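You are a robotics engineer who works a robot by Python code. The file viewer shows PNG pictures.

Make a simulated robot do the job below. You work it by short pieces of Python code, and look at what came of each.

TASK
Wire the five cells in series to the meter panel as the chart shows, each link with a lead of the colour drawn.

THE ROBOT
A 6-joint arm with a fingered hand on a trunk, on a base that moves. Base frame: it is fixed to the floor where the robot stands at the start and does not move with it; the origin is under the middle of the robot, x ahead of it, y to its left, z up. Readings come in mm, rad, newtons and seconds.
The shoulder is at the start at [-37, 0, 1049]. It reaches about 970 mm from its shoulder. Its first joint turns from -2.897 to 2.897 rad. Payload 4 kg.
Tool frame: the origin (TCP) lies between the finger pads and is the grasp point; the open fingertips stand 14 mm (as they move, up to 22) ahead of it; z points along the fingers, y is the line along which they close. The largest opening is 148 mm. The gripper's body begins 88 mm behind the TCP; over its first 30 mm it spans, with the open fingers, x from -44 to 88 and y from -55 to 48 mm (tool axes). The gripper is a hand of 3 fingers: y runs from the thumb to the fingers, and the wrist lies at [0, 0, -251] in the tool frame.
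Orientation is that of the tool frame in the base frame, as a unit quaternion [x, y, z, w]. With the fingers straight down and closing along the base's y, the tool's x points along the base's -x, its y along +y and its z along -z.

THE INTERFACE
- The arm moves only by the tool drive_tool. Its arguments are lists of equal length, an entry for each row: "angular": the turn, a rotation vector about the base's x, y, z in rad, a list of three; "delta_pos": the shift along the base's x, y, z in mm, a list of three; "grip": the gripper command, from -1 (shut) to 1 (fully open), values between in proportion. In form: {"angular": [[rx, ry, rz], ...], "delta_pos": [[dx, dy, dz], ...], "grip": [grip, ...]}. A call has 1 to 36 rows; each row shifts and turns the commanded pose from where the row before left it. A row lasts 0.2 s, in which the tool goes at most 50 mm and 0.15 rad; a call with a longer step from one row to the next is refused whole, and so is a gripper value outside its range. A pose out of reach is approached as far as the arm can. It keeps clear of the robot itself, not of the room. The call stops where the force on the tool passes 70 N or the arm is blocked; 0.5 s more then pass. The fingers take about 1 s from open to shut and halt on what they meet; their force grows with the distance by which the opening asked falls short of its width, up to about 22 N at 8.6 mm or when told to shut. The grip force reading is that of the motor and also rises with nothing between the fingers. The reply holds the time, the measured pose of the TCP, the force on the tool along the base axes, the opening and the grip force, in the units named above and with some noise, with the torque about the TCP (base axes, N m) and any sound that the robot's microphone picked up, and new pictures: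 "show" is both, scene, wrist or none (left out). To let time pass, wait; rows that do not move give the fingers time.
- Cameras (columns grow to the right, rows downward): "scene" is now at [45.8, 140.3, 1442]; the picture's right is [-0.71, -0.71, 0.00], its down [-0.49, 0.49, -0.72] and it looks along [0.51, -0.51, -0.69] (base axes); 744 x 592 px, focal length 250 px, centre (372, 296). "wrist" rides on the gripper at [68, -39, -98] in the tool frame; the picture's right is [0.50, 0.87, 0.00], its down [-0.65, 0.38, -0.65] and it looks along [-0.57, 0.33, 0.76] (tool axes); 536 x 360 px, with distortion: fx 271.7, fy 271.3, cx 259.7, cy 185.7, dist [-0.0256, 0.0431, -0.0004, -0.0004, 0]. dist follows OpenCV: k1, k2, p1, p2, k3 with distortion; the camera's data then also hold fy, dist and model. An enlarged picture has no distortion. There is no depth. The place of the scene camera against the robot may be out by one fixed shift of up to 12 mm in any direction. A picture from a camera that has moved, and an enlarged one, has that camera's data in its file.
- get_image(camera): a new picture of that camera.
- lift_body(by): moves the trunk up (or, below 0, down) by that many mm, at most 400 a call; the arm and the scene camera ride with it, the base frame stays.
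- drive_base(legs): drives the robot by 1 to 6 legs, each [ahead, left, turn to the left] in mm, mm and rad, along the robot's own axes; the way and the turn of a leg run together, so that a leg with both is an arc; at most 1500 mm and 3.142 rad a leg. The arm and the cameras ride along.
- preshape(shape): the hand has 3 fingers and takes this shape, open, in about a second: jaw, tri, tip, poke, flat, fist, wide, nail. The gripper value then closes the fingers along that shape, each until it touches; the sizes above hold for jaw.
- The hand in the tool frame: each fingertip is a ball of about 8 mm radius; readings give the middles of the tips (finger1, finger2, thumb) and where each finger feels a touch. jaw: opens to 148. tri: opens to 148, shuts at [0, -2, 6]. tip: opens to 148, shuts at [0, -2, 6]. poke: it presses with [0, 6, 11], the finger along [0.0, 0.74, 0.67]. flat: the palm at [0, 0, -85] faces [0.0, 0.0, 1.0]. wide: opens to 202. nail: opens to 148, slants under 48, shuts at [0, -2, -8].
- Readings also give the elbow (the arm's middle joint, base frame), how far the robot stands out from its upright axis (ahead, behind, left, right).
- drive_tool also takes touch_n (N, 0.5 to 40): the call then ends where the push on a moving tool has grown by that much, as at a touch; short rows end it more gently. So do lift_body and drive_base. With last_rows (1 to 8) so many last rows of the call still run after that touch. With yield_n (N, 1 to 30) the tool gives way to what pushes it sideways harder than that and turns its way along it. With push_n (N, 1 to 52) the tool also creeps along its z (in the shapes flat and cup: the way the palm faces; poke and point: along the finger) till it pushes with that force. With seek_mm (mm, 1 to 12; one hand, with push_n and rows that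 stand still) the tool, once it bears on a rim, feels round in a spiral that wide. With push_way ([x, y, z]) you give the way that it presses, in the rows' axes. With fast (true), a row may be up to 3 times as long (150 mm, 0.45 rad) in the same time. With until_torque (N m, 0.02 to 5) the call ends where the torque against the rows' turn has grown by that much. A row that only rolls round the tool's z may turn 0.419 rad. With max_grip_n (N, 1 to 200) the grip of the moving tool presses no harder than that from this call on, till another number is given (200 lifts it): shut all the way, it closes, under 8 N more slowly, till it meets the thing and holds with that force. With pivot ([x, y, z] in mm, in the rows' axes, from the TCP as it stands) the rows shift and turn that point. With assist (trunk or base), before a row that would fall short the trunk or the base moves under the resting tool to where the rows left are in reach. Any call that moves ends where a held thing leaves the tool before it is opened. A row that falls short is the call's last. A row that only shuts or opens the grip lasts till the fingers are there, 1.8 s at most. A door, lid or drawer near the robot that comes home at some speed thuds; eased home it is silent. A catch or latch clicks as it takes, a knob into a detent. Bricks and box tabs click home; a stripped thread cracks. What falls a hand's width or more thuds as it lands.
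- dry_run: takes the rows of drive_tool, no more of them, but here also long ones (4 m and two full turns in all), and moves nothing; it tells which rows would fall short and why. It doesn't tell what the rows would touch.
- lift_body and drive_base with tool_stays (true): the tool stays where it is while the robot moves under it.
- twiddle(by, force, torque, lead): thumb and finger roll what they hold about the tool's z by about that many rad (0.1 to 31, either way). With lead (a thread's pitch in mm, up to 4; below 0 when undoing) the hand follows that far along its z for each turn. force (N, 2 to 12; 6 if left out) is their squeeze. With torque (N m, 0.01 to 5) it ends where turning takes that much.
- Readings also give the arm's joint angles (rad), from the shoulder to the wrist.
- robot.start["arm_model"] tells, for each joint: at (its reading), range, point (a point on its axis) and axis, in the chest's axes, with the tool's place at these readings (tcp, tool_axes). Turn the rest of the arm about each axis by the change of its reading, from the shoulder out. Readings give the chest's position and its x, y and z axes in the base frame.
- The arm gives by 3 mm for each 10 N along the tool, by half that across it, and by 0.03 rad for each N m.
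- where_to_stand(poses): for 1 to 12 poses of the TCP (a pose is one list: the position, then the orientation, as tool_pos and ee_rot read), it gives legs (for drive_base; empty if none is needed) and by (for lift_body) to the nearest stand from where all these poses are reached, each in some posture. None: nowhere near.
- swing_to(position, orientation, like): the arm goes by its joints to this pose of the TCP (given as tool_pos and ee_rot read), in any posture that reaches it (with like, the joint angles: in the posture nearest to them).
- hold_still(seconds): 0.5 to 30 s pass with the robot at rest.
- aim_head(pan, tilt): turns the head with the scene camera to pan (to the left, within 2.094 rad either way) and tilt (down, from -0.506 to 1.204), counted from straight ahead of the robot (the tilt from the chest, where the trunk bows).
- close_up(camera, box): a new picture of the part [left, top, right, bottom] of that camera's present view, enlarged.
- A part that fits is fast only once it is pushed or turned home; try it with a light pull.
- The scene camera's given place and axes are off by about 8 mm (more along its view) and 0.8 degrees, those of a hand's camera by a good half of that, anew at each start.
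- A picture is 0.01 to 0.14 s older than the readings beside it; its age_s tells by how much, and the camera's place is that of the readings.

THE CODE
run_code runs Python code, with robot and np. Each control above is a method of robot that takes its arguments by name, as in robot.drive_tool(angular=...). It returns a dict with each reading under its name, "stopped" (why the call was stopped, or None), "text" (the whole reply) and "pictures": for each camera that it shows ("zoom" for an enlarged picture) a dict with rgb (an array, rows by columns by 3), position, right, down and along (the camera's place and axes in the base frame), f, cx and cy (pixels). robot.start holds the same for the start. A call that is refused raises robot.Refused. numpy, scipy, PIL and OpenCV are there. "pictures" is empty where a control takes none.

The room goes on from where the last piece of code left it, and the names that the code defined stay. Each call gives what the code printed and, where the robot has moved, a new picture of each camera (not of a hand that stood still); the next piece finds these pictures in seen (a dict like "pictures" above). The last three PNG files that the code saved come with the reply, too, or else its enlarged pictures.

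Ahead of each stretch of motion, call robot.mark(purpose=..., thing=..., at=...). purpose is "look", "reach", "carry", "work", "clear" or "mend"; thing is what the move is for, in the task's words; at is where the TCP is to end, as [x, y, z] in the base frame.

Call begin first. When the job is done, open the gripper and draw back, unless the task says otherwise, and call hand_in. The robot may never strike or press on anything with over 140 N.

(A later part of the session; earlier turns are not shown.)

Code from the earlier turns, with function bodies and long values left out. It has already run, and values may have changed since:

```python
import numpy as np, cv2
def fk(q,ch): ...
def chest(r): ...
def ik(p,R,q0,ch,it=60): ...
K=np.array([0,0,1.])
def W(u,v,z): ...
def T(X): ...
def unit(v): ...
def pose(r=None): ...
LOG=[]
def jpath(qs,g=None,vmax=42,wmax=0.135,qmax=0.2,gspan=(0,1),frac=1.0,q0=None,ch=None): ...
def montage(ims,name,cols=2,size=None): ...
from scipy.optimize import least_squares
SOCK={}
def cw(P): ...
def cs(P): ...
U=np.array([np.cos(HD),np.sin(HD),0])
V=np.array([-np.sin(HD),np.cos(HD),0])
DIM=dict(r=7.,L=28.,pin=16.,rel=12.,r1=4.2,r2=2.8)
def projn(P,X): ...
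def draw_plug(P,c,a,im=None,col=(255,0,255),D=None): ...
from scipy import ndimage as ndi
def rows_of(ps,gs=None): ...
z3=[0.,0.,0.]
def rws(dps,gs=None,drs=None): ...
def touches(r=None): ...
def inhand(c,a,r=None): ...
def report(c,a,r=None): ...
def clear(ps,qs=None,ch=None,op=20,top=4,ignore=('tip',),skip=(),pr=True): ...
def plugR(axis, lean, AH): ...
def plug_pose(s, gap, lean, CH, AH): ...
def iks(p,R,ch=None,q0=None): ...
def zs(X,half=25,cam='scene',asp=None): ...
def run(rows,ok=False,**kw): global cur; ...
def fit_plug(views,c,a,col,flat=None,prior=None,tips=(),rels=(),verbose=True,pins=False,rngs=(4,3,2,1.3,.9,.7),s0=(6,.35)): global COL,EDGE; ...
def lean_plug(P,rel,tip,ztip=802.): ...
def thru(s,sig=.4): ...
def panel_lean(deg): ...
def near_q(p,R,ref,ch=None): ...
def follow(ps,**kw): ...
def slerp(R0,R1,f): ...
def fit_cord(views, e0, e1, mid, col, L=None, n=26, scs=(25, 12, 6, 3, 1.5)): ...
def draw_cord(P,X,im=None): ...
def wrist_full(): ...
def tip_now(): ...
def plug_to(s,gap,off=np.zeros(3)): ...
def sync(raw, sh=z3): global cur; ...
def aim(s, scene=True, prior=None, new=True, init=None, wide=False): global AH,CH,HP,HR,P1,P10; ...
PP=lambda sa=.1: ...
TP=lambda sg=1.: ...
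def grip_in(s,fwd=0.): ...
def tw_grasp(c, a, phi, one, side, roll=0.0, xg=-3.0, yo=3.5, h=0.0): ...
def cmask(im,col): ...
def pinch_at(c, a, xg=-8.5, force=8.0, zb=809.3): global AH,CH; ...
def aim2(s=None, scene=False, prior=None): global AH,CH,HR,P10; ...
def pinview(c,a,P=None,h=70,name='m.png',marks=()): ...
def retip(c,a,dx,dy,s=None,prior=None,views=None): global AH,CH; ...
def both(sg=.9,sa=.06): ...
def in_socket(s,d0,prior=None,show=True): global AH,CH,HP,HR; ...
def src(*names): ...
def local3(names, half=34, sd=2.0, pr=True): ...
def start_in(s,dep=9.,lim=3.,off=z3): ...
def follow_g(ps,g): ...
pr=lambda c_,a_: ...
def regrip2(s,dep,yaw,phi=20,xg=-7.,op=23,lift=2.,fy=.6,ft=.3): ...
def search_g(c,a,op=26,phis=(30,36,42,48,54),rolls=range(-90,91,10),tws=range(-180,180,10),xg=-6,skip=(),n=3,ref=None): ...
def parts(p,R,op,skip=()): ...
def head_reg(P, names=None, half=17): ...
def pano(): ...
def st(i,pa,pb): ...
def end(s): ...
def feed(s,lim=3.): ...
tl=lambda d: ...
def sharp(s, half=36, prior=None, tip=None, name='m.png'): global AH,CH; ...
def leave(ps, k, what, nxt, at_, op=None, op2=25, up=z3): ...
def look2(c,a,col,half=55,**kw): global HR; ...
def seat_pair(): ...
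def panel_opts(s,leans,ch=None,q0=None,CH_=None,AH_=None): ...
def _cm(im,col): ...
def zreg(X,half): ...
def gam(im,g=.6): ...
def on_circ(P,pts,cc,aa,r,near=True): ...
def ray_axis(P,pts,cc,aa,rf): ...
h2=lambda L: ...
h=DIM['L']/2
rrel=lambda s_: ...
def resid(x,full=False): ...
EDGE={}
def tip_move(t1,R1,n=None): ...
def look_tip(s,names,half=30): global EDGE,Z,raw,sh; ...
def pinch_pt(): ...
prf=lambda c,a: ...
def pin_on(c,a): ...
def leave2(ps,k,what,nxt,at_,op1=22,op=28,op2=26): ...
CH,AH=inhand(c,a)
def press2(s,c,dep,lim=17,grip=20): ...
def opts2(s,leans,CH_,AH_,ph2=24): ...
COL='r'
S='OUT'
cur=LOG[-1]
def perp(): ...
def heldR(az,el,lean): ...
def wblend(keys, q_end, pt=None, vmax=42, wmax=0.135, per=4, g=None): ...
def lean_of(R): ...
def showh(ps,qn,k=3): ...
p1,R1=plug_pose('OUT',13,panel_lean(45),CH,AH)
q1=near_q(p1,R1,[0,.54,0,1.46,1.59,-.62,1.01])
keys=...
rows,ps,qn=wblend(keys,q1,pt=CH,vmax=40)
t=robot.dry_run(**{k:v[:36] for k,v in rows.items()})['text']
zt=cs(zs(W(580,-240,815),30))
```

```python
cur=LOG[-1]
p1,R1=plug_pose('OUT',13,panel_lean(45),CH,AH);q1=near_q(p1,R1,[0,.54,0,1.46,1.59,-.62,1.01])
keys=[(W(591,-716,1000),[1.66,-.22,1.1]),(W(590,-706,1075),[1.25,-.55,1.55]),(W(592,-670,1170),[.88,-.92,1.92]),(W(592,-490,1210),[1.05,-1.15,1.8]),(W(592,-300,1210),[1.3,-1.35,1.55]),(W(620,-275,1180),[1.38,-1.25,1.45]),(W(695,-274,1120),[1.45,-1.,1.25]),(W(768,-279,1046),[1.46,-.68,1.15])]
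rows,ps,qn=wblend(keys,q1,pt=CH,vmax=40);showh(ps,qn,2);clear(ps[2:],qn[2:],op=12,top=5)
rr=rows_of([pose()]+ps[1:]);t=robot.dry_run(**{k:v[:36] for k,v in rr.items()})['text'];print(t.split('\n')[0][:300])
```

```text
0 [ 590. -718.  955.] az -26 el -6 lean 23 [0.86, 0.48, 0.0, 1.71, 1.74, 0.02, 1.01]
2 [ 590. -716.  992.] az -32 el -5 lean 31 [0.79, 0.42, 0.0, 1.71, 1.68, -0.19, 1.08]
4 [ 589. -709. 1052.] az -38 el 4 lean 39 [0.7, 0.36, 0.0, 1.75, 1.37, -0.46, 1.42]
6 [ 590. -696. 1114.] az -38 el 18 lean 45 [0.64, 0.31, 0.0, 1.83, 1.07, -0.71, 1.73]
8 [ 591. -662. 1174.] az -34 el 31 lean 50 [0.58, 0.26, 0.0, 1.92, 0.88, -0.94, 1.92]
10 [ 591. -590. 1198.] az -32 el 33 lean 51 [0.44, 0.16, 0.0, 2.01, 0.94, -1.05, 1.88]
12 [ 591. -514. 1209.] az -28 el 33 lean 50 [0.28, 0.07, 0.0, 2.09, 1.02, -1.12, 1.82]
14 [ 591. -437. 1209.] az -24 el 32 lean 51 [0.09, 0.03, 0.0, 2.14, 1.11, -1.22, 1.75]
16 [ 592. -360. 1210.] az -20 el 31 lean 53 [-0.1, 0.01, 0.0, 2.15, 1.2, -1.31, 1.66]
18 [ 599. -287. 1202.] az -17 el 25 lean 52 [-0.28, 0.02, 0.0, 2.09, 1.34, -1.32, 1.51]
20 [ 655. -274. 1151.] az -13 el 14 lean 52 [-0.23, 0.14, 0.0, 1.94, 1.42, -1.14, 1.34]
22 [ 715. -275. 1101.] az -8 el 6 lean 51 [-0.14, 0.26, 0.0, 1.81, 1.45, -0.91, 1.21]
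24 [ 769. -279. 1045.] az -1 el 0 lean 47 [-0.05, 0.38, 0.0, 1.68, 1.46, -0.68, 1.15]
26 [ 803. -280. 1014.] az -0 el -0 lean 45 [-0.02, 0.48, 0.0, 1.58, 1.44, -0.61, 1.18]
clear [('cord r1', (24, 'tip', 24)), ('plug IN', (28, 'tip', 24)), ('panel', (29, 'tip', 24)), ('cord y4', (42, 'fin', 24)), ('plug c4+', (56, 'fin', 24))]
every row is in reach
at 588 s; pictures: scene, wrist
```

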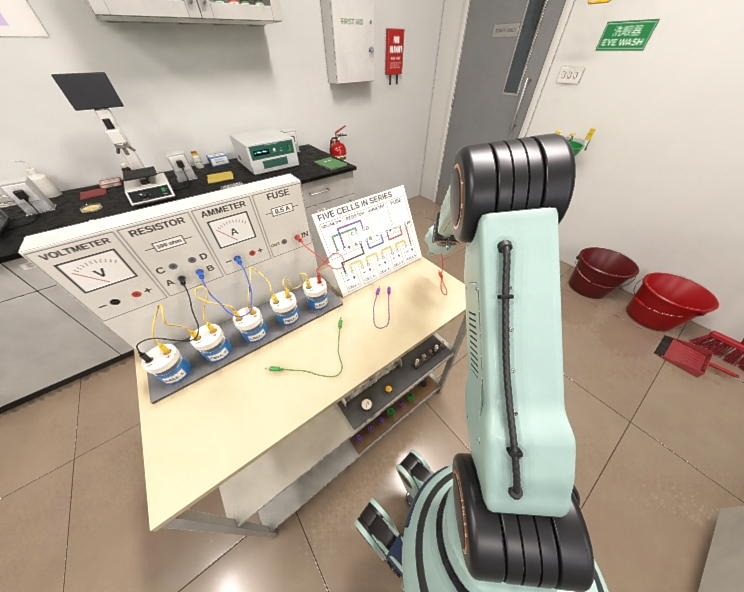

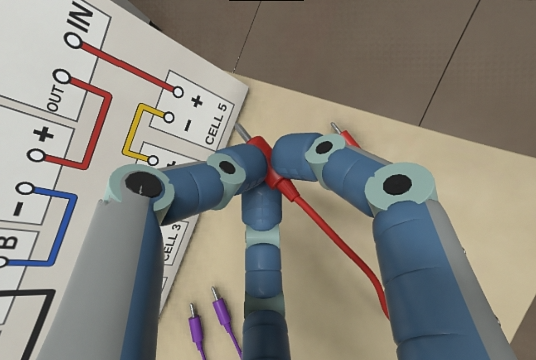

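```python
def fell_short(r=None): return any(k.startswith('out of reach') for k in (r or cur))
follow(ps);touches();print(cur['fingertips'],cur['touch'])
if not fell_short():
    c,a=aim('OUT',scene=False,prior=both());perp()
    zt=cs(zs(W(580,-240,815),30));montage([zt['rgb']],'m2.png',1)
```

```text
t 592.5 | uvz [ 644.7 -263.9 1158.2] F [0.3 0.2 1.5] w 12.6 gf 8.4 q [-0.23, 0.14, 0.0, 1.93, 1.42, -1.14, 1.34] STOP: stopped in row 22: the held thing left the tool; the commanded pose is now the measured on
    stops so far 1
t 594.3 | uvz [ 797.4 -273.8 1018.1] F [-0.6  0.   0.8] w 13.3 gf 8.3 q [-0.01, 0.49, 0.0, 1.57, 1.45, -0.61, 1.17] 
    stops so far 1
   tipsW [array([ 797.2, -283.7, 1022.1]), array([ 798.7, -270.5, 1007.1]), array([ 805.3, -270.7, 1021.9])] touchW [array([ 801.5, -285.7, 1015.3]), array([ 801.6, -276.5, 1006.3]), None]
[[9.9, 3.2, 2.6], [-10.1, 3.4, 4.5], [0.4, -8.8, 2.9]] [[6.5, 5.2, 9.9], [-6.4, 5.2, 9.9], None]
   holes [('OUT', [-0.14, 1.14], np.float64(0.95))]
fit c [ 808.8 -282.  1012.5] a [0.963 0.154 0.222] n [22] cost 4.5 tipsd 2.10 pins [(-0.0, 1.6)]
in hand c [ 0.59  0.36 14.23] a [ 0.04 -0.83  0.56] phi 55.7 az -87
    touch x -6.2 r 6.2 ang -81
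    touch x -6.7 r 6.8 ang 84
tip - socket [-8.2  2.6  4.7] tilt 15.6 hand vs reading [ 0.8 -1.1  0.7]
spacing 20.1, axis beyond the pair by 7.2
at 596 s; pictures: scene, wrist, m.png, m2.png
```

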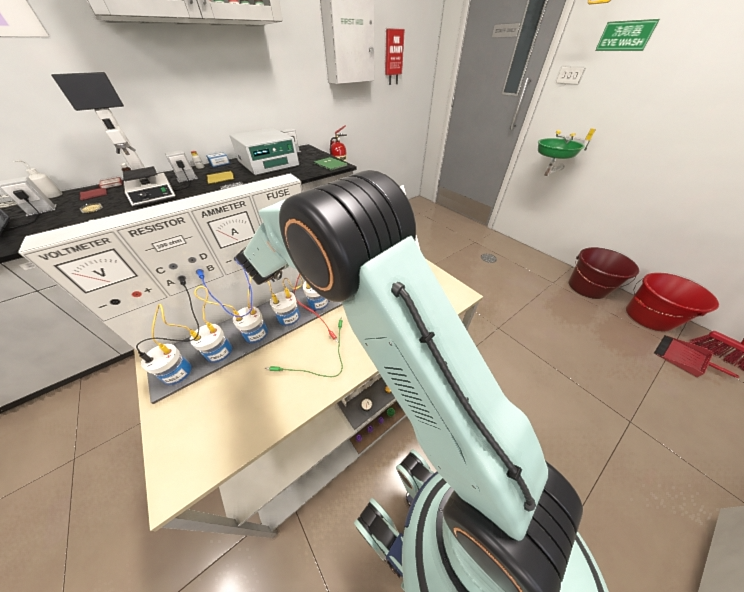

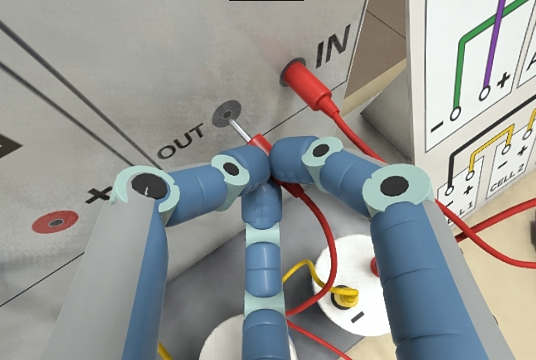

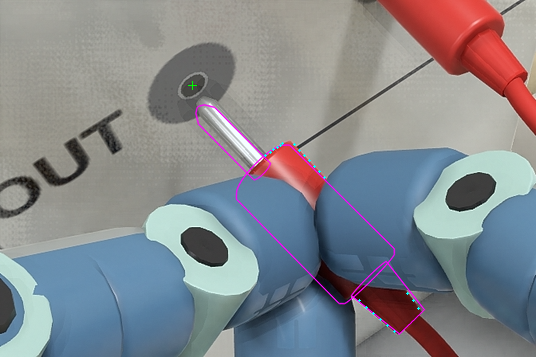

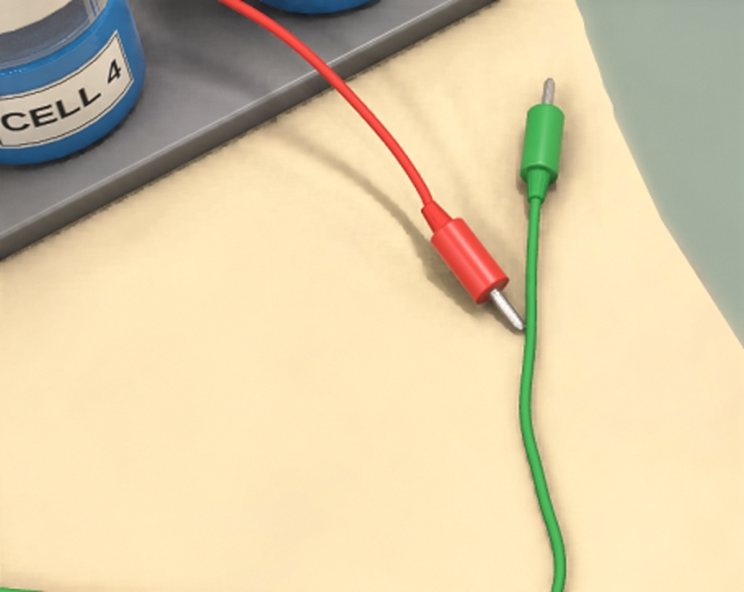

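```python
sh=local3(['OUT','M+']);raw=zs(c+6*a,42,'wrist');sync(raw,sh);Z=cw(raw);Z['position']=Z['position']+sh;p,R=pose();c,a=p+R@CH,R@AH
Zf=zreg(c+16*a,22);Zr=zreg(c-12*a,22)
montage([cv2.resize(Zf['rgb'],None,fx=2,fy=2,interpolation=cv2.INTER_CUBIC)],'m.png',1);montage([cv2.resize(gam(Zr['rgb']),None,fx=2,fy=2,interpolation=cv2.INTER_CUBIC)],'m2.png',1)
```

```text
OUT [-0.2  1.2] 0.98 ray [ 0.6 -0.2 -0.8]
    M+ [-0.9  1.3] 1.36 ray [ 0.6  0.5 -0.7]
   shift [ 1.1 -1.  -0.3] res 0.6
at 599 s; pictures: m.png, m2.png
```

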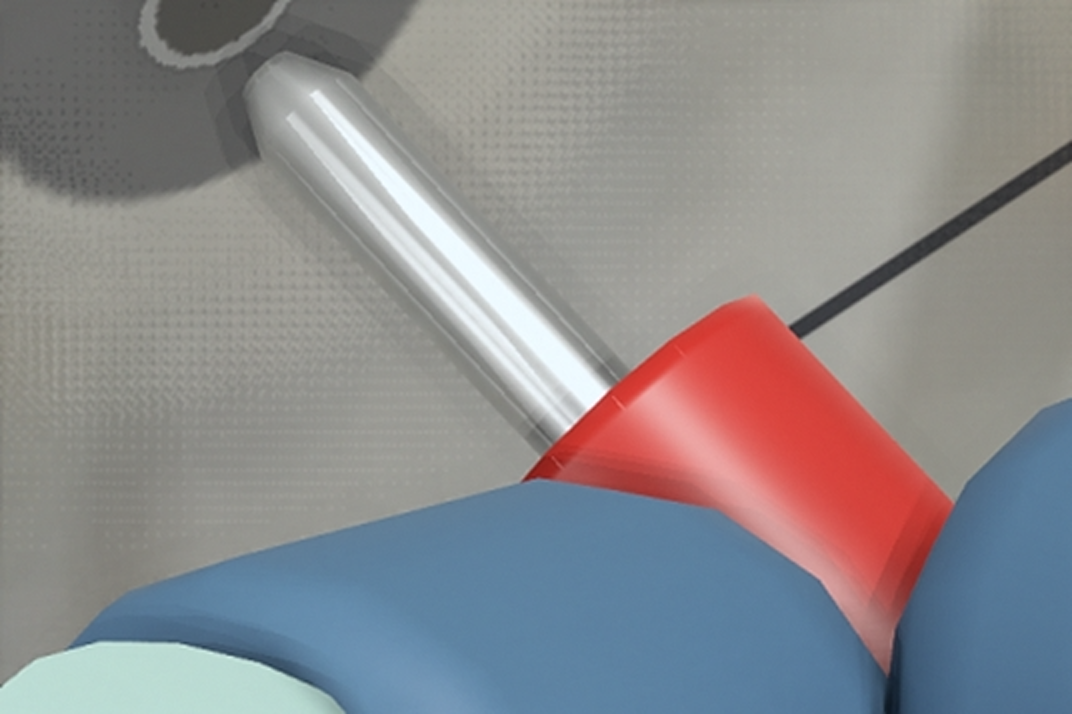

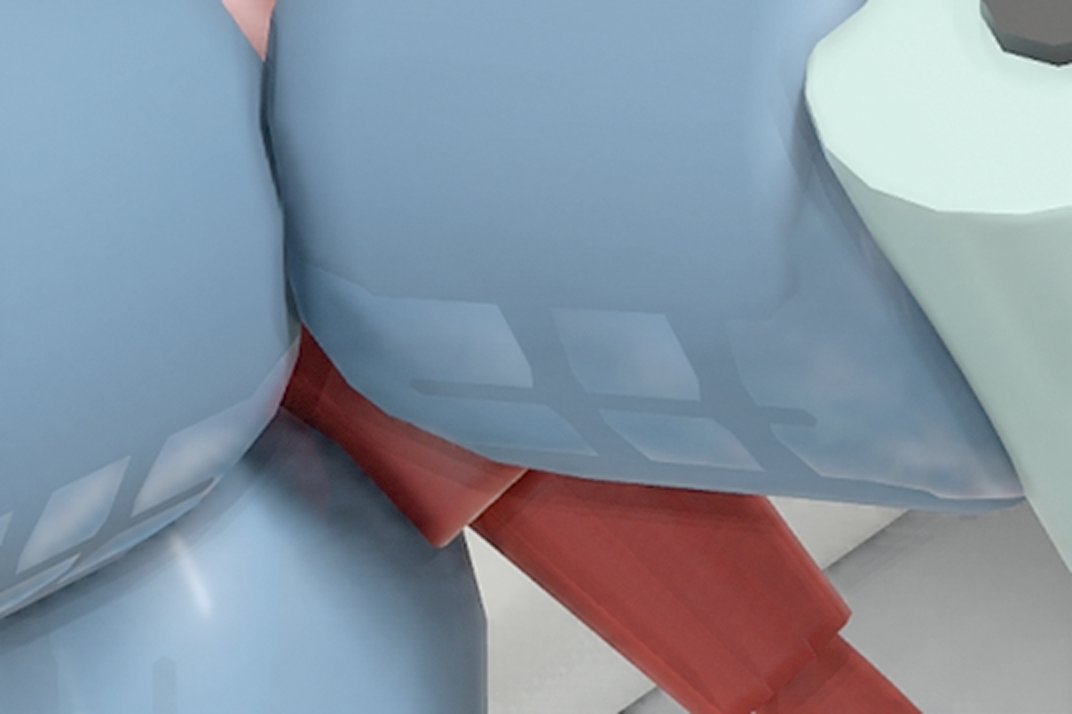

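```python
def handfit(front,side,pin,tip,rear,rel,end):
    global CH,AH,EDGE
    prr=both()();b1=unit(np.cross(a,[.1,.2,1]));b2=np.cross(a,b1)
    def resid(x,full=False):
        cc=c+x[:3];aa=unit(a+x[3]*b1+x[4]*b2)
        o=[on_circ(Zf,h2(front),cc+h*aa,aa,DIM['r']-.3)/.06,ray_axis(Zf,h2(side),cc,aa,lambda s_:DIM['r'])/.08,ray_axis(Zf,h2(pin),cc,aa,lambda s_:2.)/.2,
           (projn(Zf,cc+28.8*aa)[0]-h2([tip])[0])/16/.15,on_circ(Zr,h2(rear),cc-h*aa,aa,DIM['r']-.3)/.06,ray_axis(Zr,h2(rel),cc,aa,rrel)/.1,
           on_circ(Zr,h2(end),cc-(h+DIM['rel'])*aa,aa,DIM['r2'])/.1,prr(cc,aa)]
        return (o,cc,aa) if full else np.concatenate(o)
    s=least_squares(resid,np.zeros(5),x_scale=[1,1,1,.05,.05]);o,c2,a2=resid(s.x,True);print([np.round(x,1).tolist() for x in o]);report(c2,a2)
    print('tip - socket',T(c2+29*a2-SOCK[S]),'tilt %.1f'%np.degrees(np.arccos(a2@U)));CH,AH=inhand(c2,a2)
    EDGE={};montage([cv2.resize(draw_plug(Z,c2,a2),None,fx=2,fy=2,interpolation=cv2.INTER_CUBIC)],'m.png',1);return c2,a2
h=13.
c,a=handfit([(523,480),(570,430),(615,385),(675,339),(722,306)],[(775,312),(860,405),(945,497)],[(365,85),(625,370),(265,160),(540,452)],(263,71),[(452,540),(470,522),(500,493),(526,470)],[(480,533),(685,710),(770,500),(845,607)],[(836,634),(806,643),(772,687)][:1])
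p0,R0=pose();p1,R1=plug_to(S,-5)
for f in(1,.8,.6,.4,.2,0):
    R=slerp(R0,R1,f);p=SOCK[S]+5*U-R@(CH+29*AH);q,e=ik(p,R,np.array(cur['joint angles']),chest(cur))
    print(f,'tilt %.0f'%np.degrees(np.arccos((R@AH)@U)),np.round(q,2).tolist(),'%.3f'%e,parts(p,R,12,skip=(S,)),parts(p,R,23,skip=(S,))['tip'])
```

```text
[[-0.3, -0.3, 0.6, -0.8, 0.4], [-0.0, -0.8, -1.2], [0.3, -0.6, -1.0, -1.1], [0.1, 0.6], [-0.7, 0.0, 0.6, 0.3], [-1.6, -0.5, -0.1, -1.0], [-0.5], [0.9, 0.4, 0.0, 1.2, -1.6]]
in hand c [ 0.55  0.59 14.71] a [ 0.11 -0.86  0.5 ] phi 59.9 az -82
    touch x -5.7 r 6.9 ang -71
    touch x -7.2 r 6.4 ang 77
tip - socket [-8.5  1.9  6.5] tilt 20.6
1 tilt 0 [-0.04, 0.66, 0.0, 1.07, 2.23, -0.93, 0.3] 0.000 {'tip': (5.7, 'panel'), 'fin': (-2.4, 'panel'), 'palm': (33.6, 'panel'), 'cam': (17.5, 'panel'), 'wrist': (52.1, 'panel')} (1.0, 'panel')
0.8 tilt 4 [-0.03, 0.62, 0.0, 1.18, 2.13, -0.83, 0.42] 0.000 {'tip': (6.6, 'panel'), 'fin': (2.4, 'panel'), 'palm': (41.6, 'panel'), 'cam': (27.8, 'panel'), 'wrist': (61.0, 'panel')} (2.1, 'panel')
0.6 tilt 8 [-0.03, 0.59, 0.0, 1.28, 2.0, -0.74, 0.57] 0.000 {'tip': (7.5, 'panel'), 'fin': (6.2, 'panel'), 'palm': (49.4, 'panel'), 'cam': (37.7, 'panel'), 'wrist': (69.4, 'panel')} (3.2, 'panel')
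0.4 tilt 12 [-0.02, 0.57, 0.0, 1.36, 1.85, -0.67, 0.73] 0.000 {'tip': (8.2, 'panel'), 'fin': (8.4, 'panel'), 'palm': (56.7, 'panel'), 'cam': (47.3, 'panel'), 'wrist': (75.3, 'cord b')} (4.1, 'panel')
0.2 tilt 16 [-0.01, 0.55, 0.0, 1.44, 1.67, -0.62, 0.93] 0.000 {'tip': (8.8, 'panel'), 'fin': (10.5, 'panel'), 'palm': (63.2, 'cord y3'), 'cam': (56.6, 'panel'), 'wrist': (74.6, 'cord b')} (5.0, 'panel')
0 tilt 21 [-0.0, 0.54, 0.0, 1.5, 1.46, -0.6, 1.14] 0.000 {'tip': (9.3, 'panel'), 'fin': (12.4, 'panel'), 'palm': (60.4, 'cord y3'), 'cam': (65.4, 'panel'), 'wrist': (74.2, 'cord b')} (5.7, 'panel')
at 599 s; pictures: m.png
```

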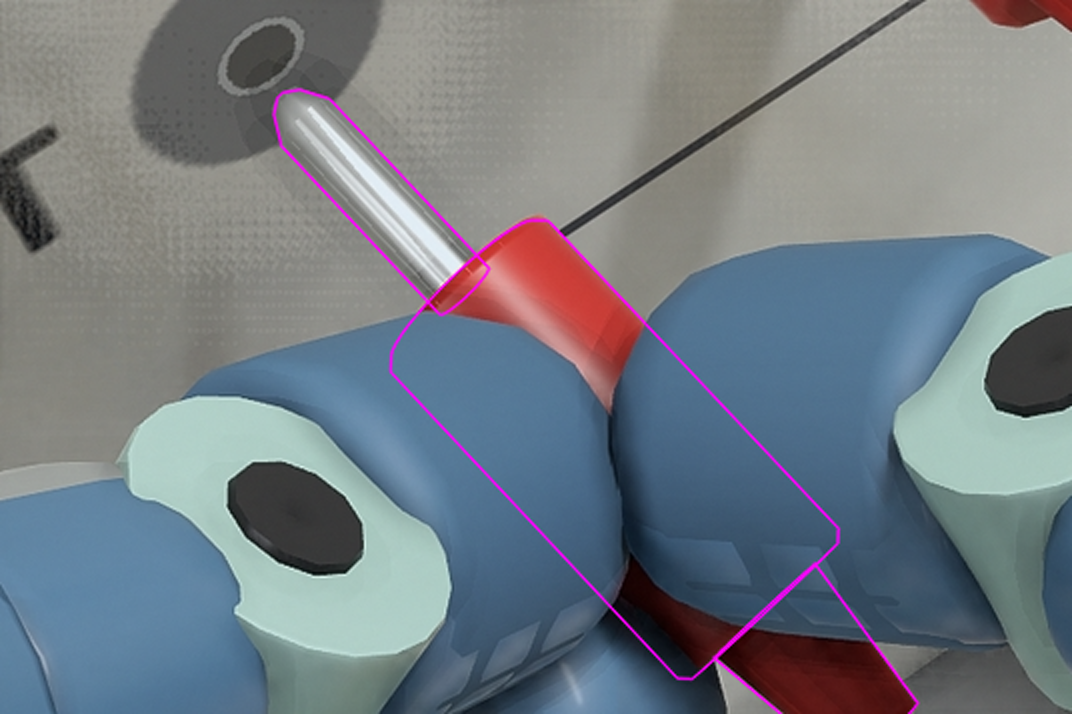

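```python
Rf=slerp(R0,R1,.6);af=Rf@AH;t1=SOCK[S]-2.6*af
robot.mark(purpose='carry',thing='second red lead, first plug, to the fuse OUT socket',at=[float(x) for x in t1-Rf@(CH+29*AH)])
tip_move(t1,Rf);touches();print(cur['fingertips'],cur['touch'])
c,a=look_tip(S,['OUT','M+'])
```

```text
t 600.2 | uvz [ 803.5 -273.3 1019.4] F [-0.3 -0.5  0.2] w 13.3 gf 7.4 q [-0.03, 0.56, 0.0, 1.32, 1.99, -0.74, 0.59] 
    stops so far 1
   tipsW [array([ 803.2, -283.2, 1023.4]), array([ 802.9, -270. , 1008.3]), array([ 812.2, -271. , 1021.5])] touchW [array([ 805.2, -284. , 1015.6]), array([ 804.7, -276.2, 1006.9]), None]
[[9.9, 3.2, 2.6], [-10.1, 3.4, 4.5], [0.4, -8.8, 2.9]] [[5.2, 5.2, 8.9], [-6.5, 5.5, 9.7], None]
    OUT [0.3 2.4] 1.22 ray [ 0.4 -0.2 -0.9]
    M+ [0.1 2.1] 1.55 ray [ 0.4  0.5 -0.8]
   shift [ 1.8 -1.2  0.5] res 0.9
tip - socket [-2.8 -0.6  0.6] tilt 8.0 tip px [402. 221.]
at 601 s; pictures: scene, wrist, m.png
```

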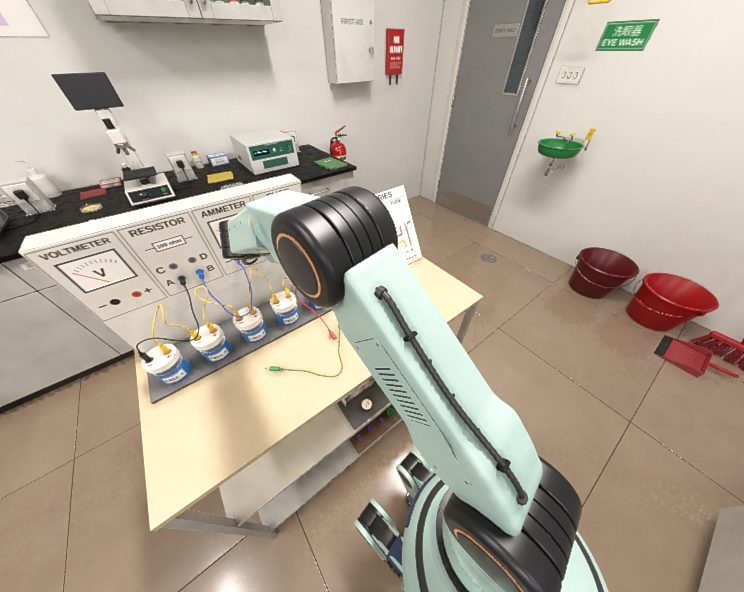

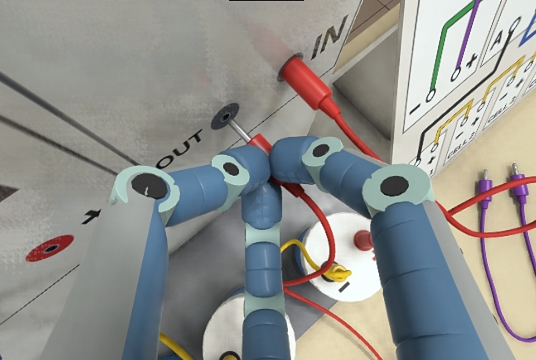

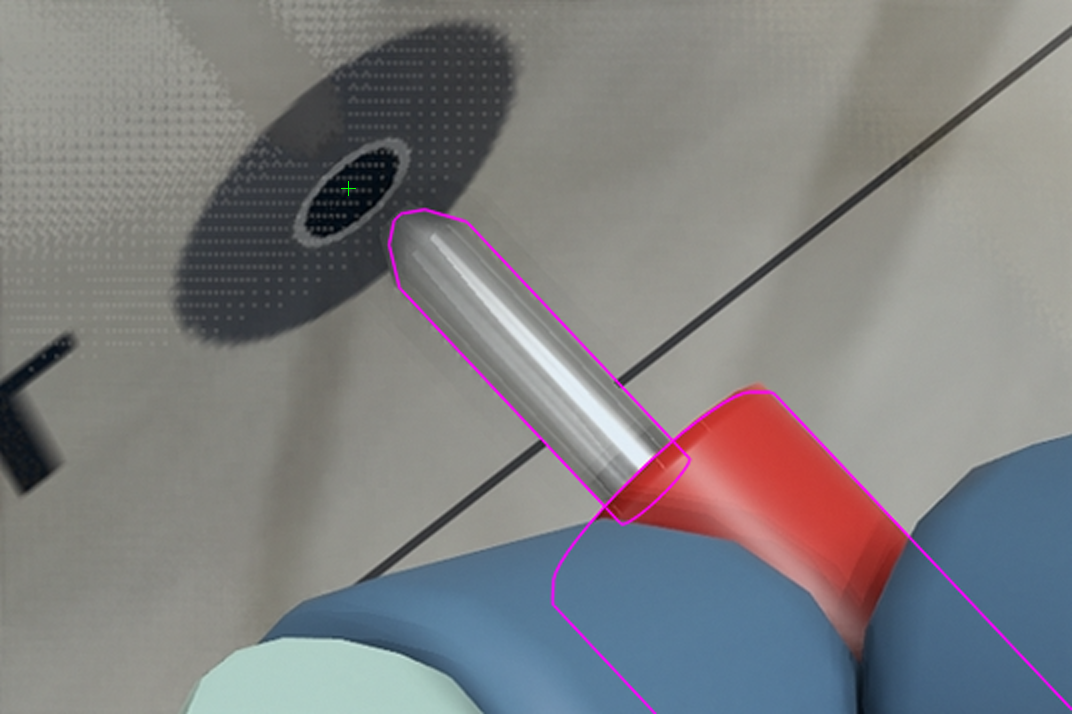

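```python
e=SOCK[S]-(c+29*a);el=e-(e@U)*U;m=pinch_pt();lat=SOCK[S]-(m+el);lat=lat-(lat@U)*U;print(T(el),T(lat))
robot.mark(purpose='work',thing='push the red plug into the fuse OUT socket',at=[float(x) for x in pose()[0]+18*U+lat])
run(rws([el+1.3*U,2.*U,1.8*U+.15*lat,1.3*U+.3*lat,1.*U+.3*lat,.9*U]),touch_n=3,ok=True);touches();print(cur['fingertips'],cur['touch'])
c,a,dep=in_socket(S,4.5);print(T(a))
```

```text
[ 0.   0.6 -0.6] [0.  0.2 3.2]
t 602.3 | uvz [ 811.7 -273.4 1022. ] F [-2.6 -0.   0.2] w 13.3 gf 7.4 q [-0.03, 0.58, 0.0, 1.28, 2.01, -0.75, 0.56] 
    stops so far 1
   tipsW [array([ 811.2, -283.8, 1025.6]), array([ 811.1, -270.1, 1010.9]), array([ 818.1, -270.4, 1024. ])] touchW [array([ 813.1, -285.5, 1017.5]), array([ 812.3, -277.5, 1009.4]), None]
[[9.9, 3.8, 3.0], [-10.1, 3.4, 4.5], [-0.3, -7.2, 1.2]] [[5.6, 6.4, 9.8], [-5.8, 6.5, 10.0], None]
   on M+ [1.5 1.6]
fit c [ 819.3 -283.1 1013.2] a [0.994 0.101 0.045] n [24] cost 3.3 tipsd 0.43 pins 
in hand c [ 0.19  2.55 14.28] a [ 0.02 -0.85  0.53] phi 58.0 az -88
    touch x -5.5 r 5.8 ang -72
    touch x -5.8 r 6.0 ang 76
depth 3.2 tilt 6.2
[1.  0.1 0. ]
at 603 s; pictures: scene, wrist, m.png
```

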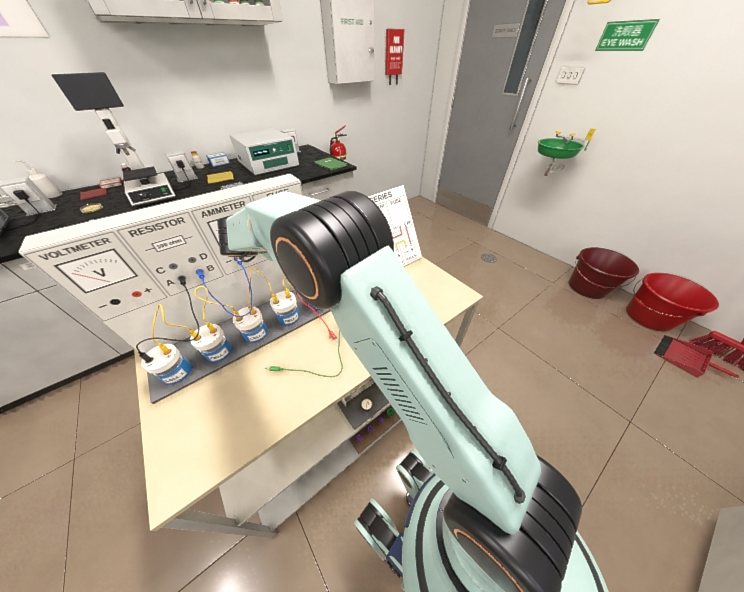

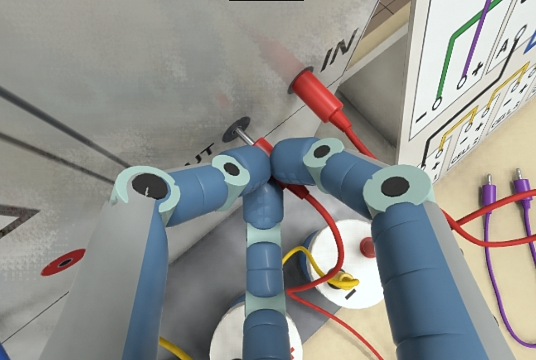

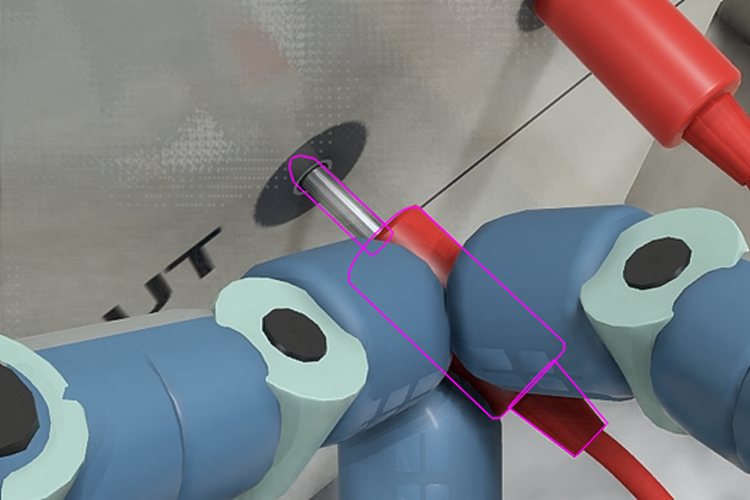

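```python
def sock_fit(s,c,a,others,half=38,use_touch=True):
    # register on the socket's own ring, then fit the plug through the hole
    global Z,sh,CH,AH
    raw=zs(c+12*a,half,'wrist');Q=cw(raw);sh=local3(others,pr=False) if others else z3;Q['position']=Q['position']+sh
    X=SOCK[s];k=Q['f']/((X-Q['position'])@Q['along']);G=ndi.gaussian_filter(Q['rgb'].astype(float).mean(2),1.);an=np.linspace(0,2*np.pi,120,endpoint=False);dirs=np.outer(np.cos(an),V)+np.outer(np.sin(an),K)
    r3,r4=projn(Q,X+8.9*dirs),projn(Q,X+9.7*dirs);xs=np.arange(-2.5,2.51,.08);O=np.stack(np.meshgrid(xs,xs),-1).reshape(-1,2);sm=lambda P_:ndi.map_coordinates(G,[P_[...,1],P_[...,0]],order=1,mode='nearest')
    sc=np.clip((sm(r4+O[:,None]*k)-sm(r3+O[:,None]*k))/35,-.3,1).mean(1);o=O[np.argmax(sc)];print('   ring',o.round(2),'score %.2f'%sc.max())
    d=-o[0]*Q['right']-o[1]*Q['down'];Q['position']=Q['position']+d;sh=sh+d;sync(raw,sh);Z=Q
    t_=thru(s,.3);pb=both()() if use_touch else (lambda c,a:[0.])
    c,a=fit_plug([Z],c,a,COL,prior=lambda c,a:np.r_[t_(c,a),pb(c,a)],rngs=(2,1.5,1.2,1.,.8,.6),s0=(2.5,.15));report(c,a);CH,AH=inhand(c,a);dep=(c+29*a-X)@U
    print('depth %.1f tilt %.1f'%(dep,np.degrees(np.arccos(a@U))),'centre off',T(c-X)[1:].round(1))
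    im=cv2.resize(draw_plug(Z,c,a),None,fx=2,fy=2,interpolation=cv2.INTER_CUBIC);cv2.polylines(im,[((projn(Z,X+9.3*dirs)*2+.5)*16).astype(np.int32)],True,(0,255,0),1,cv2.LINE_AA,4);montage([im],'m.png',1);return c,a,dep
c,a,dep=sock_fit(S,c,a,['M+'])
```

```text
ring [ 0.8 -0.3] score 0.93
fit c [ 819.4 -282.7 1013.2] a [0.994 0.098 0.041] n [14] cost 0.9 tipsd 0.35 pins 
in hand c [ 0.15  3.02 14.45] a [ 0.02 -0.84  0.53] phi 57.7 az -88
    touch x -5.2 r 6.0 ang -68
    touch x -5.5 r 6.1 ang 73
depth 3.3 tilt 6.1 centre off [-2.5 -1. ]
at 605 s; pictures: m.png
```

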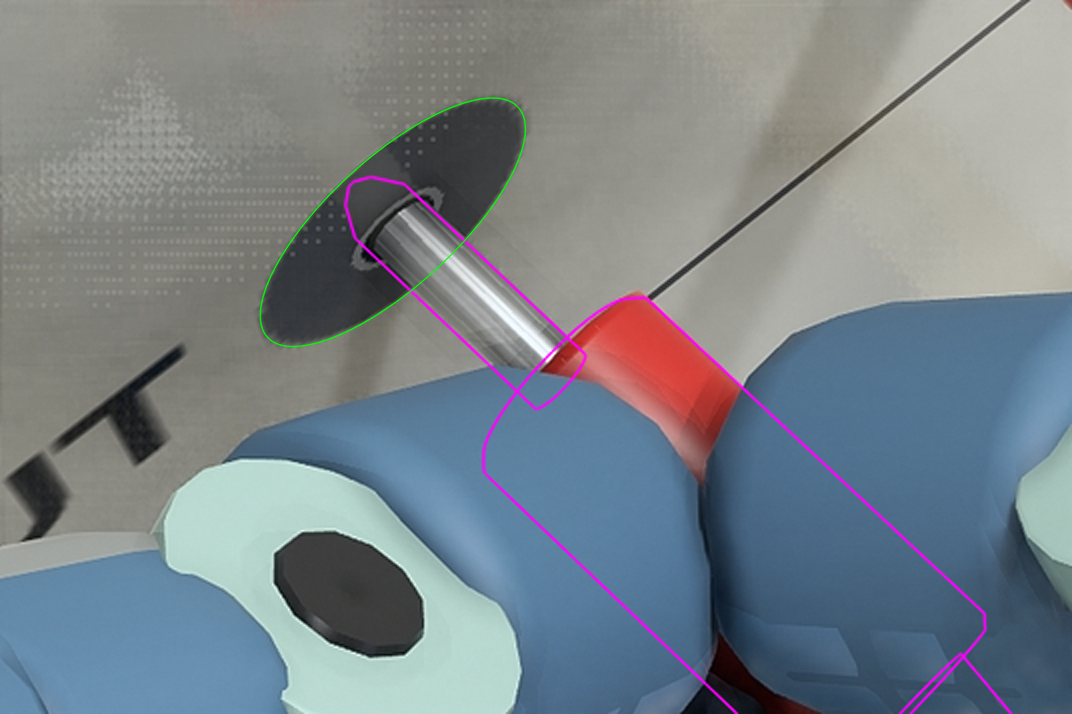

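```python
lat=SOCK[S]-(c-5.3*a);lat=lat-(lat@U)*U;print(T(lat))
run(rws([lat*.45,lat*.4+.5*U,lat*.2+.9*U,1.*U,.8*U]),touch_n=3,ok=True);touches();print(cur['fingertips'],cur['touch'])
robot.get_image(camera='wrist');c,a,dep=sock_fit(S,SOCK[S]-24*U,U,['M+'])
```

```text
[0.  3.  1.2]
t 608.5 | uvz [ 813.4 -270.1 1024.8] F [-0.5  0.8  0.5] w 5.7 gf 0.0 q [-0.04, 0.59, 0.0, 1.25, 2.02, -0.76, 0.54] 
    stops so far 1
   tipsW [array([ 812.6, -280.9, 1025.2]), array([ 812.7, -267.9, 1014.5]), array([ 824. , -268.8, 1024.9])] touchW [array([ 817.1, -284.3, 1016.5]), array([ 816.5, -277.6, 1009.5]), None]
[[8.0, 5.4, 4.9], [-8.8, 3.7, 4.6], [-0.1, -9.0, 5.8]] [[4.7, 7.0, 14.6], [-5.0, 7.2, 14.9], None]
   ring [-0.3  0.8] score 0.72
fit c [ 821. -279. 1014.] a [ 0.999 -0.048  0.009] n [0] cost 0.5 tipsd 2.50 pins 
in hand c [-0.13  4.24 12.49] a [ 0.11 -0.77  0.63] phi 50.7 az -82
    touch x -0.3 r 5.9 ang -120
    touch x -1.3 r 6.1 ang 133
depth 5.0 tilt 2.8 centre off [ 1.2 -0.2]
at 609 s; pictures: scene, wrist, m.png
```

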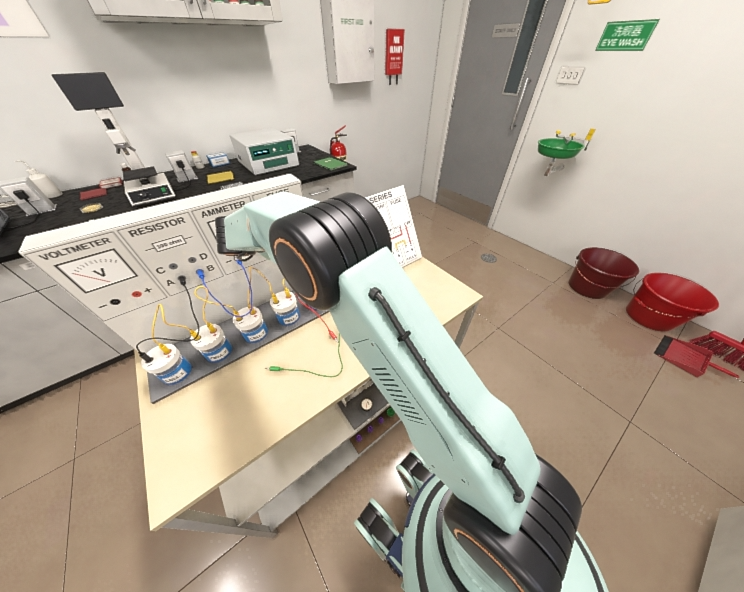

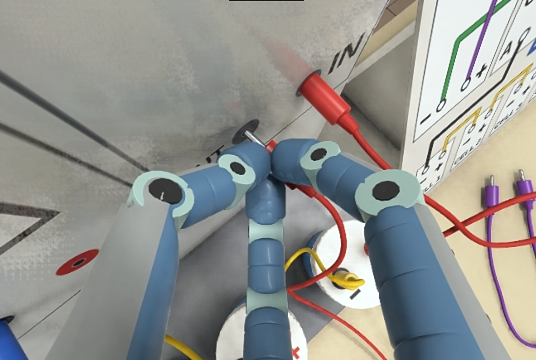

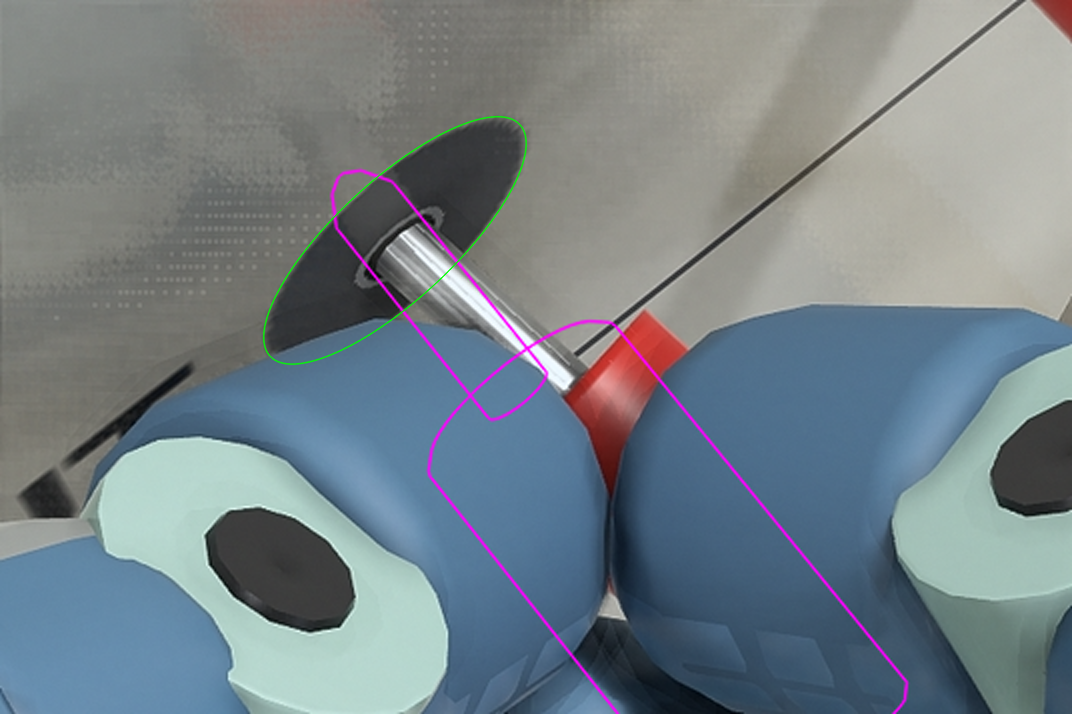

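```python
r=robot.get_image(camera='wrist');print(r['text'])
raw=zs(c,60,'wrist');Z2=cw(raw);Z2['position']=Z2['position']+sh
montage([cv2.resize(gam(Z2['rgb'],.8),None,fx=2,fy=2,interpolation=cv2.INTER_CUBIC)],'m.png',1)
z=cs(zs(W(730,-260,920),34));montage([z['rgb']],'m2.png',1)
```

```text
taken
at 609 s; pictures: m.png, m2.png
```

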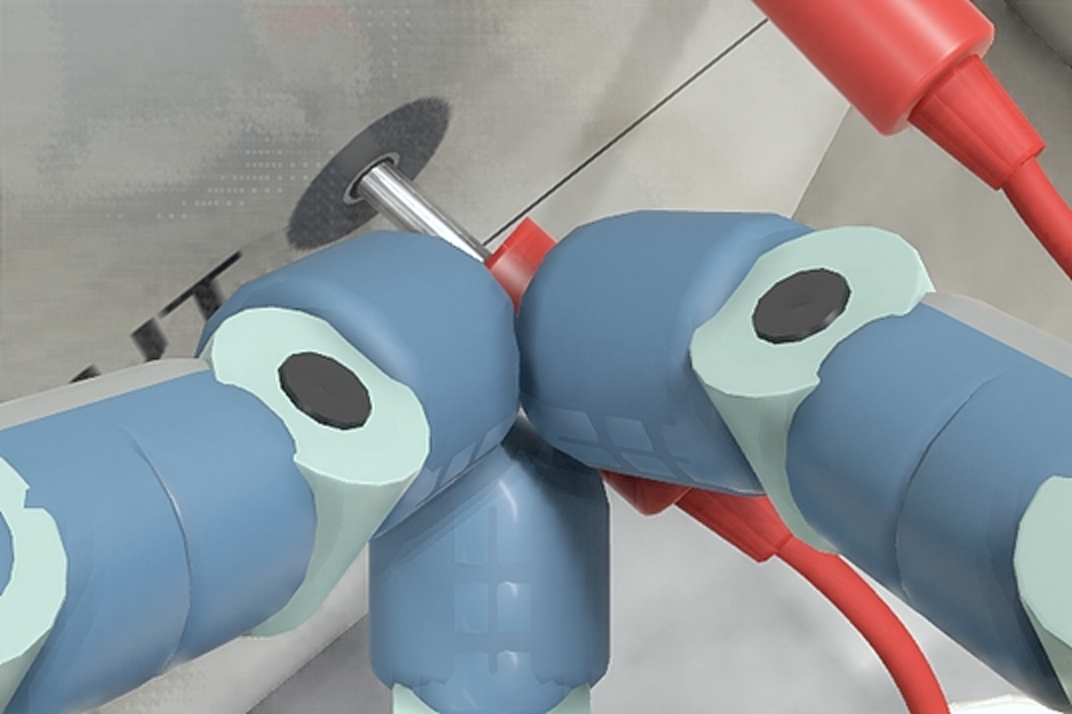

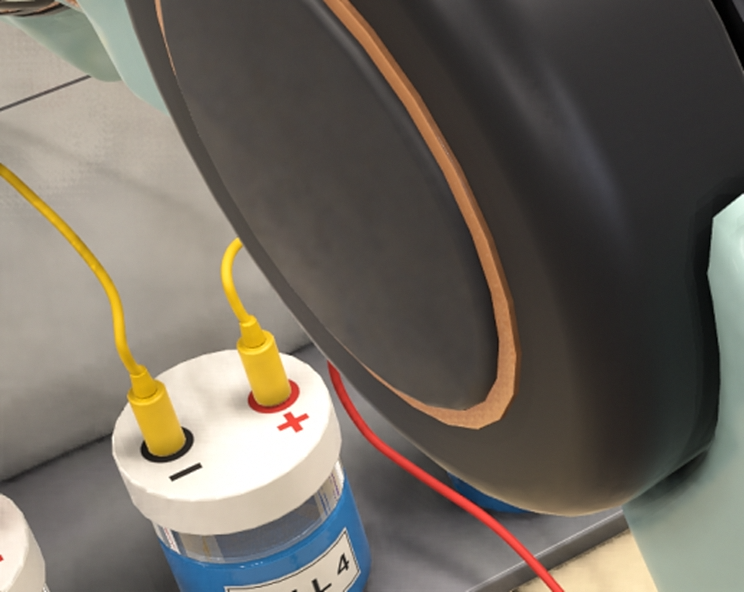

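```python
t_=thru(S,.4);a=unit(U*.95+.2*V+.22*K);c=SOCK[S]-26.5*a;b1=unit(np.cross(a,[.1,.2,1]));b2=np.cross(a,b1)
def resid(x,full=False):
    cc=c+x[:3];aa=unit(a+x[3]*b1+x[4]*b2)
    o=[on_circ(Z2,h2([(486,260),(505,239),(522,222)]),cc+h*aa,aa,DIM['r']-.3)/.1,ray_axis(Z2,h2([(535,222),(555,240),(612,483),(640,510)]),cc,aa,lambda s_:DIM['r'])/.15,
       ray_axis(Z2,h2([(388,162),(485,245),(360,190),(410,230)]),cc,aa,lambda s_:2.)/.3,on_circ(Z2,h2([(660,513),(675,503),(690,490)]),cc-h*aa,aa,DIM['r']-.3)/.1,
       ray_axis(Z2,h2([(685,509),(757,557),(770,503),(789,529)]),cc,aa,rrel)/.15,on_circ(Z2,h2([(770,558),(781,549),(789,539)]),cc-(h+10)*aa,aa,DIM['r2'])/.15,t_(cc,aa)]
    return (o,cc,aa) if full else np.concatenate(o)
s=least_squares(resid,np.zeros(5),x_scale=[1,1,1,.05,.05]);o,c,a=resid(s.x,True);print([np.round(x,1).tolist() for x in o]);report(c,a)
print(T(c),T(a).round(3),'depth %.1f tilt %.1f'%((c+29*a-SOCK[S])@U,np.degrees(np.arccos(a@U))));EDGE={}
montage([cv2.resize(draw_plug(Z2,c,a),None,fx=2,fy=2,interpolation=cv2.INTER_CUBIC)],'m.png',1)
```

```text
[[1.0, 0.9, -0.6], [-1.0, -0.7, -3.4, -2.8], [-1.8, -0.3, -0.2, -1.5], [0.3, -0.3, -0.5], [-3.8, -5.5, -5.9, -7.3], [-1.2, -1.6, -1.3], [-0.2, -1.4, 0.0]]
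in hand c [-0.18  9.61 18.84] a [ 0.12 -0.93  0.36] phi 68.9 az -83
    touch x 1.5 r 6.8 ang -41
    touch x 0.2 r 6.7 ang 50
[ 820.7 -284.8 1008.1] [1.  0.2 0.2] depth 3.5 tilt 17.0
at 609 s; pictures: m.png
```

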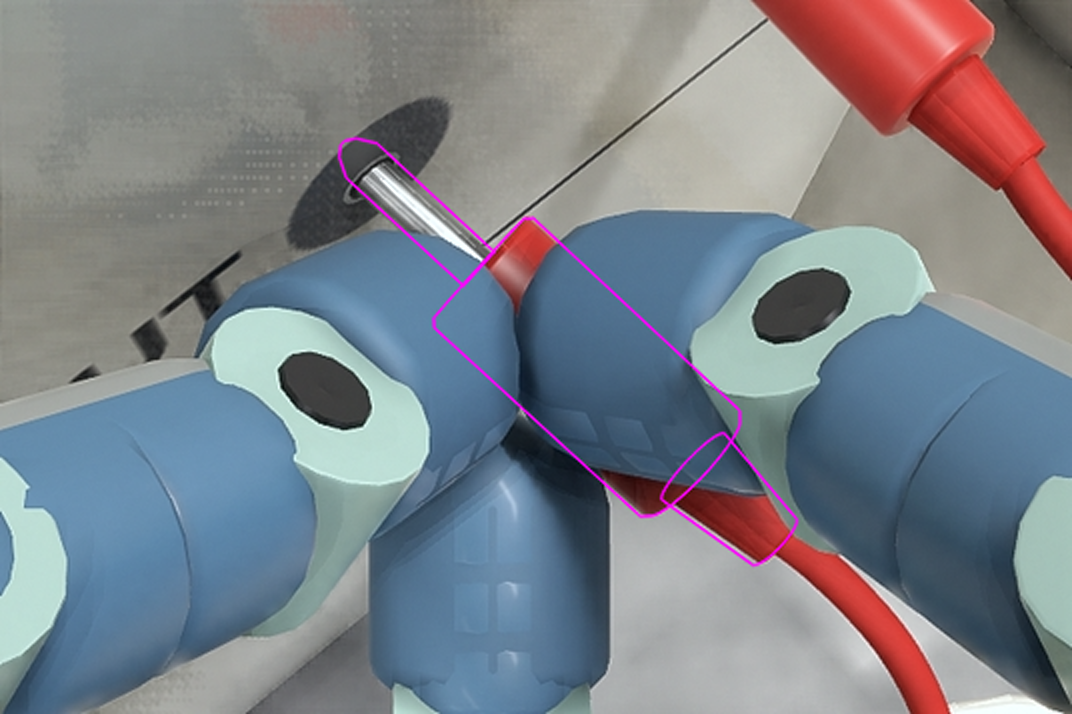

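```python
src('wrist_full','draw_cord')
cO,aO=c,a
zt=cs(zs(W(580,-270,815),20));zw=cs(zs(W(680,-260,870),42));Pw=wrist_full()
montage([cv2.resize(zt['rgb'],None,fx=1.3,fy=1.3,interpolation=cv2.INTER_CUBIC)],'m2.png',1)
tw=lean_plug(cs(zs(W(580,-240,815),30)),(429,204),(524,328))
for mid in([W(770,-290,985),W(752,-275,940),W(735,-255,890),W(700,-250,850),W(650,-262,835)],):
    Xr=fit_cord([Pw,zw],(cO,aO),tw[0],mid,'r',L=335,scs=(12,6,3,1.5))
print([T(x).round().tolist() for x in Xr])
montage([draw_cord(Pw,Xr),draw_cord(zw,Xr)],'m.png',2)
```

```text
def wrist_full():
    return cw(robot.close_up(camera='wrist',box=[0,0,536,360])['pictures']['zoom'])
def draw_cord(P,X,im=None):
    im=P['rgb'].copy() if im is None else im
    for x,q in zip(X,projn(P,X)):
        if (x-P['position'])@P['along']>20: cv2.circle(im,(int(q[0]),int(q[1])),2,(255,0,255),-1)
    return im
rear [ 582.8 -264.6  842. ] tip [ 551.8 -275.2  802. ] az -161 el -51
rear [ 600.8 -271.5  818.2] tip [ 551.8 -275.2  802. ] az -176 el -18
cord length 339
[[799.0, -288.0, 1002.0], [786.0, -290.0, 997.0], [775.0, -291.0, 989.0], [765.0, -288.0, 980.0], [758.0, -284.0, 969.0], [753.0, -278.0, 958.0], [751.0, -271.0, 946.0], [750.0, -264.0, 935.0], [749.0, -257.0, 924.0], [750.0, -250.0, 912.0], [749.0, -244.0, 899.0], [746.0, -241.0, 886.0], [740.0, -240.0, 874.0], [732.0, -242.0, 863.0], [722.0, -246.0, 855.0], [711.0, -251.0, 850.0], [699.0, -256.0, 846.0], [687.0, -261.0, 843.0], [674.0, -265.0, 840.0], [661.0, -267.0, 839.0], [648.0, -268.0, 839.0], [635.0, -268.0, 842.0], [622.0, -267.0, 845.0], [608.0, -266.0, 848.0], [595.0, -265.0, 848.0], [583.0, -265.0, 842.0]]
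at 609 s; pictures: m2.png, m.png
```

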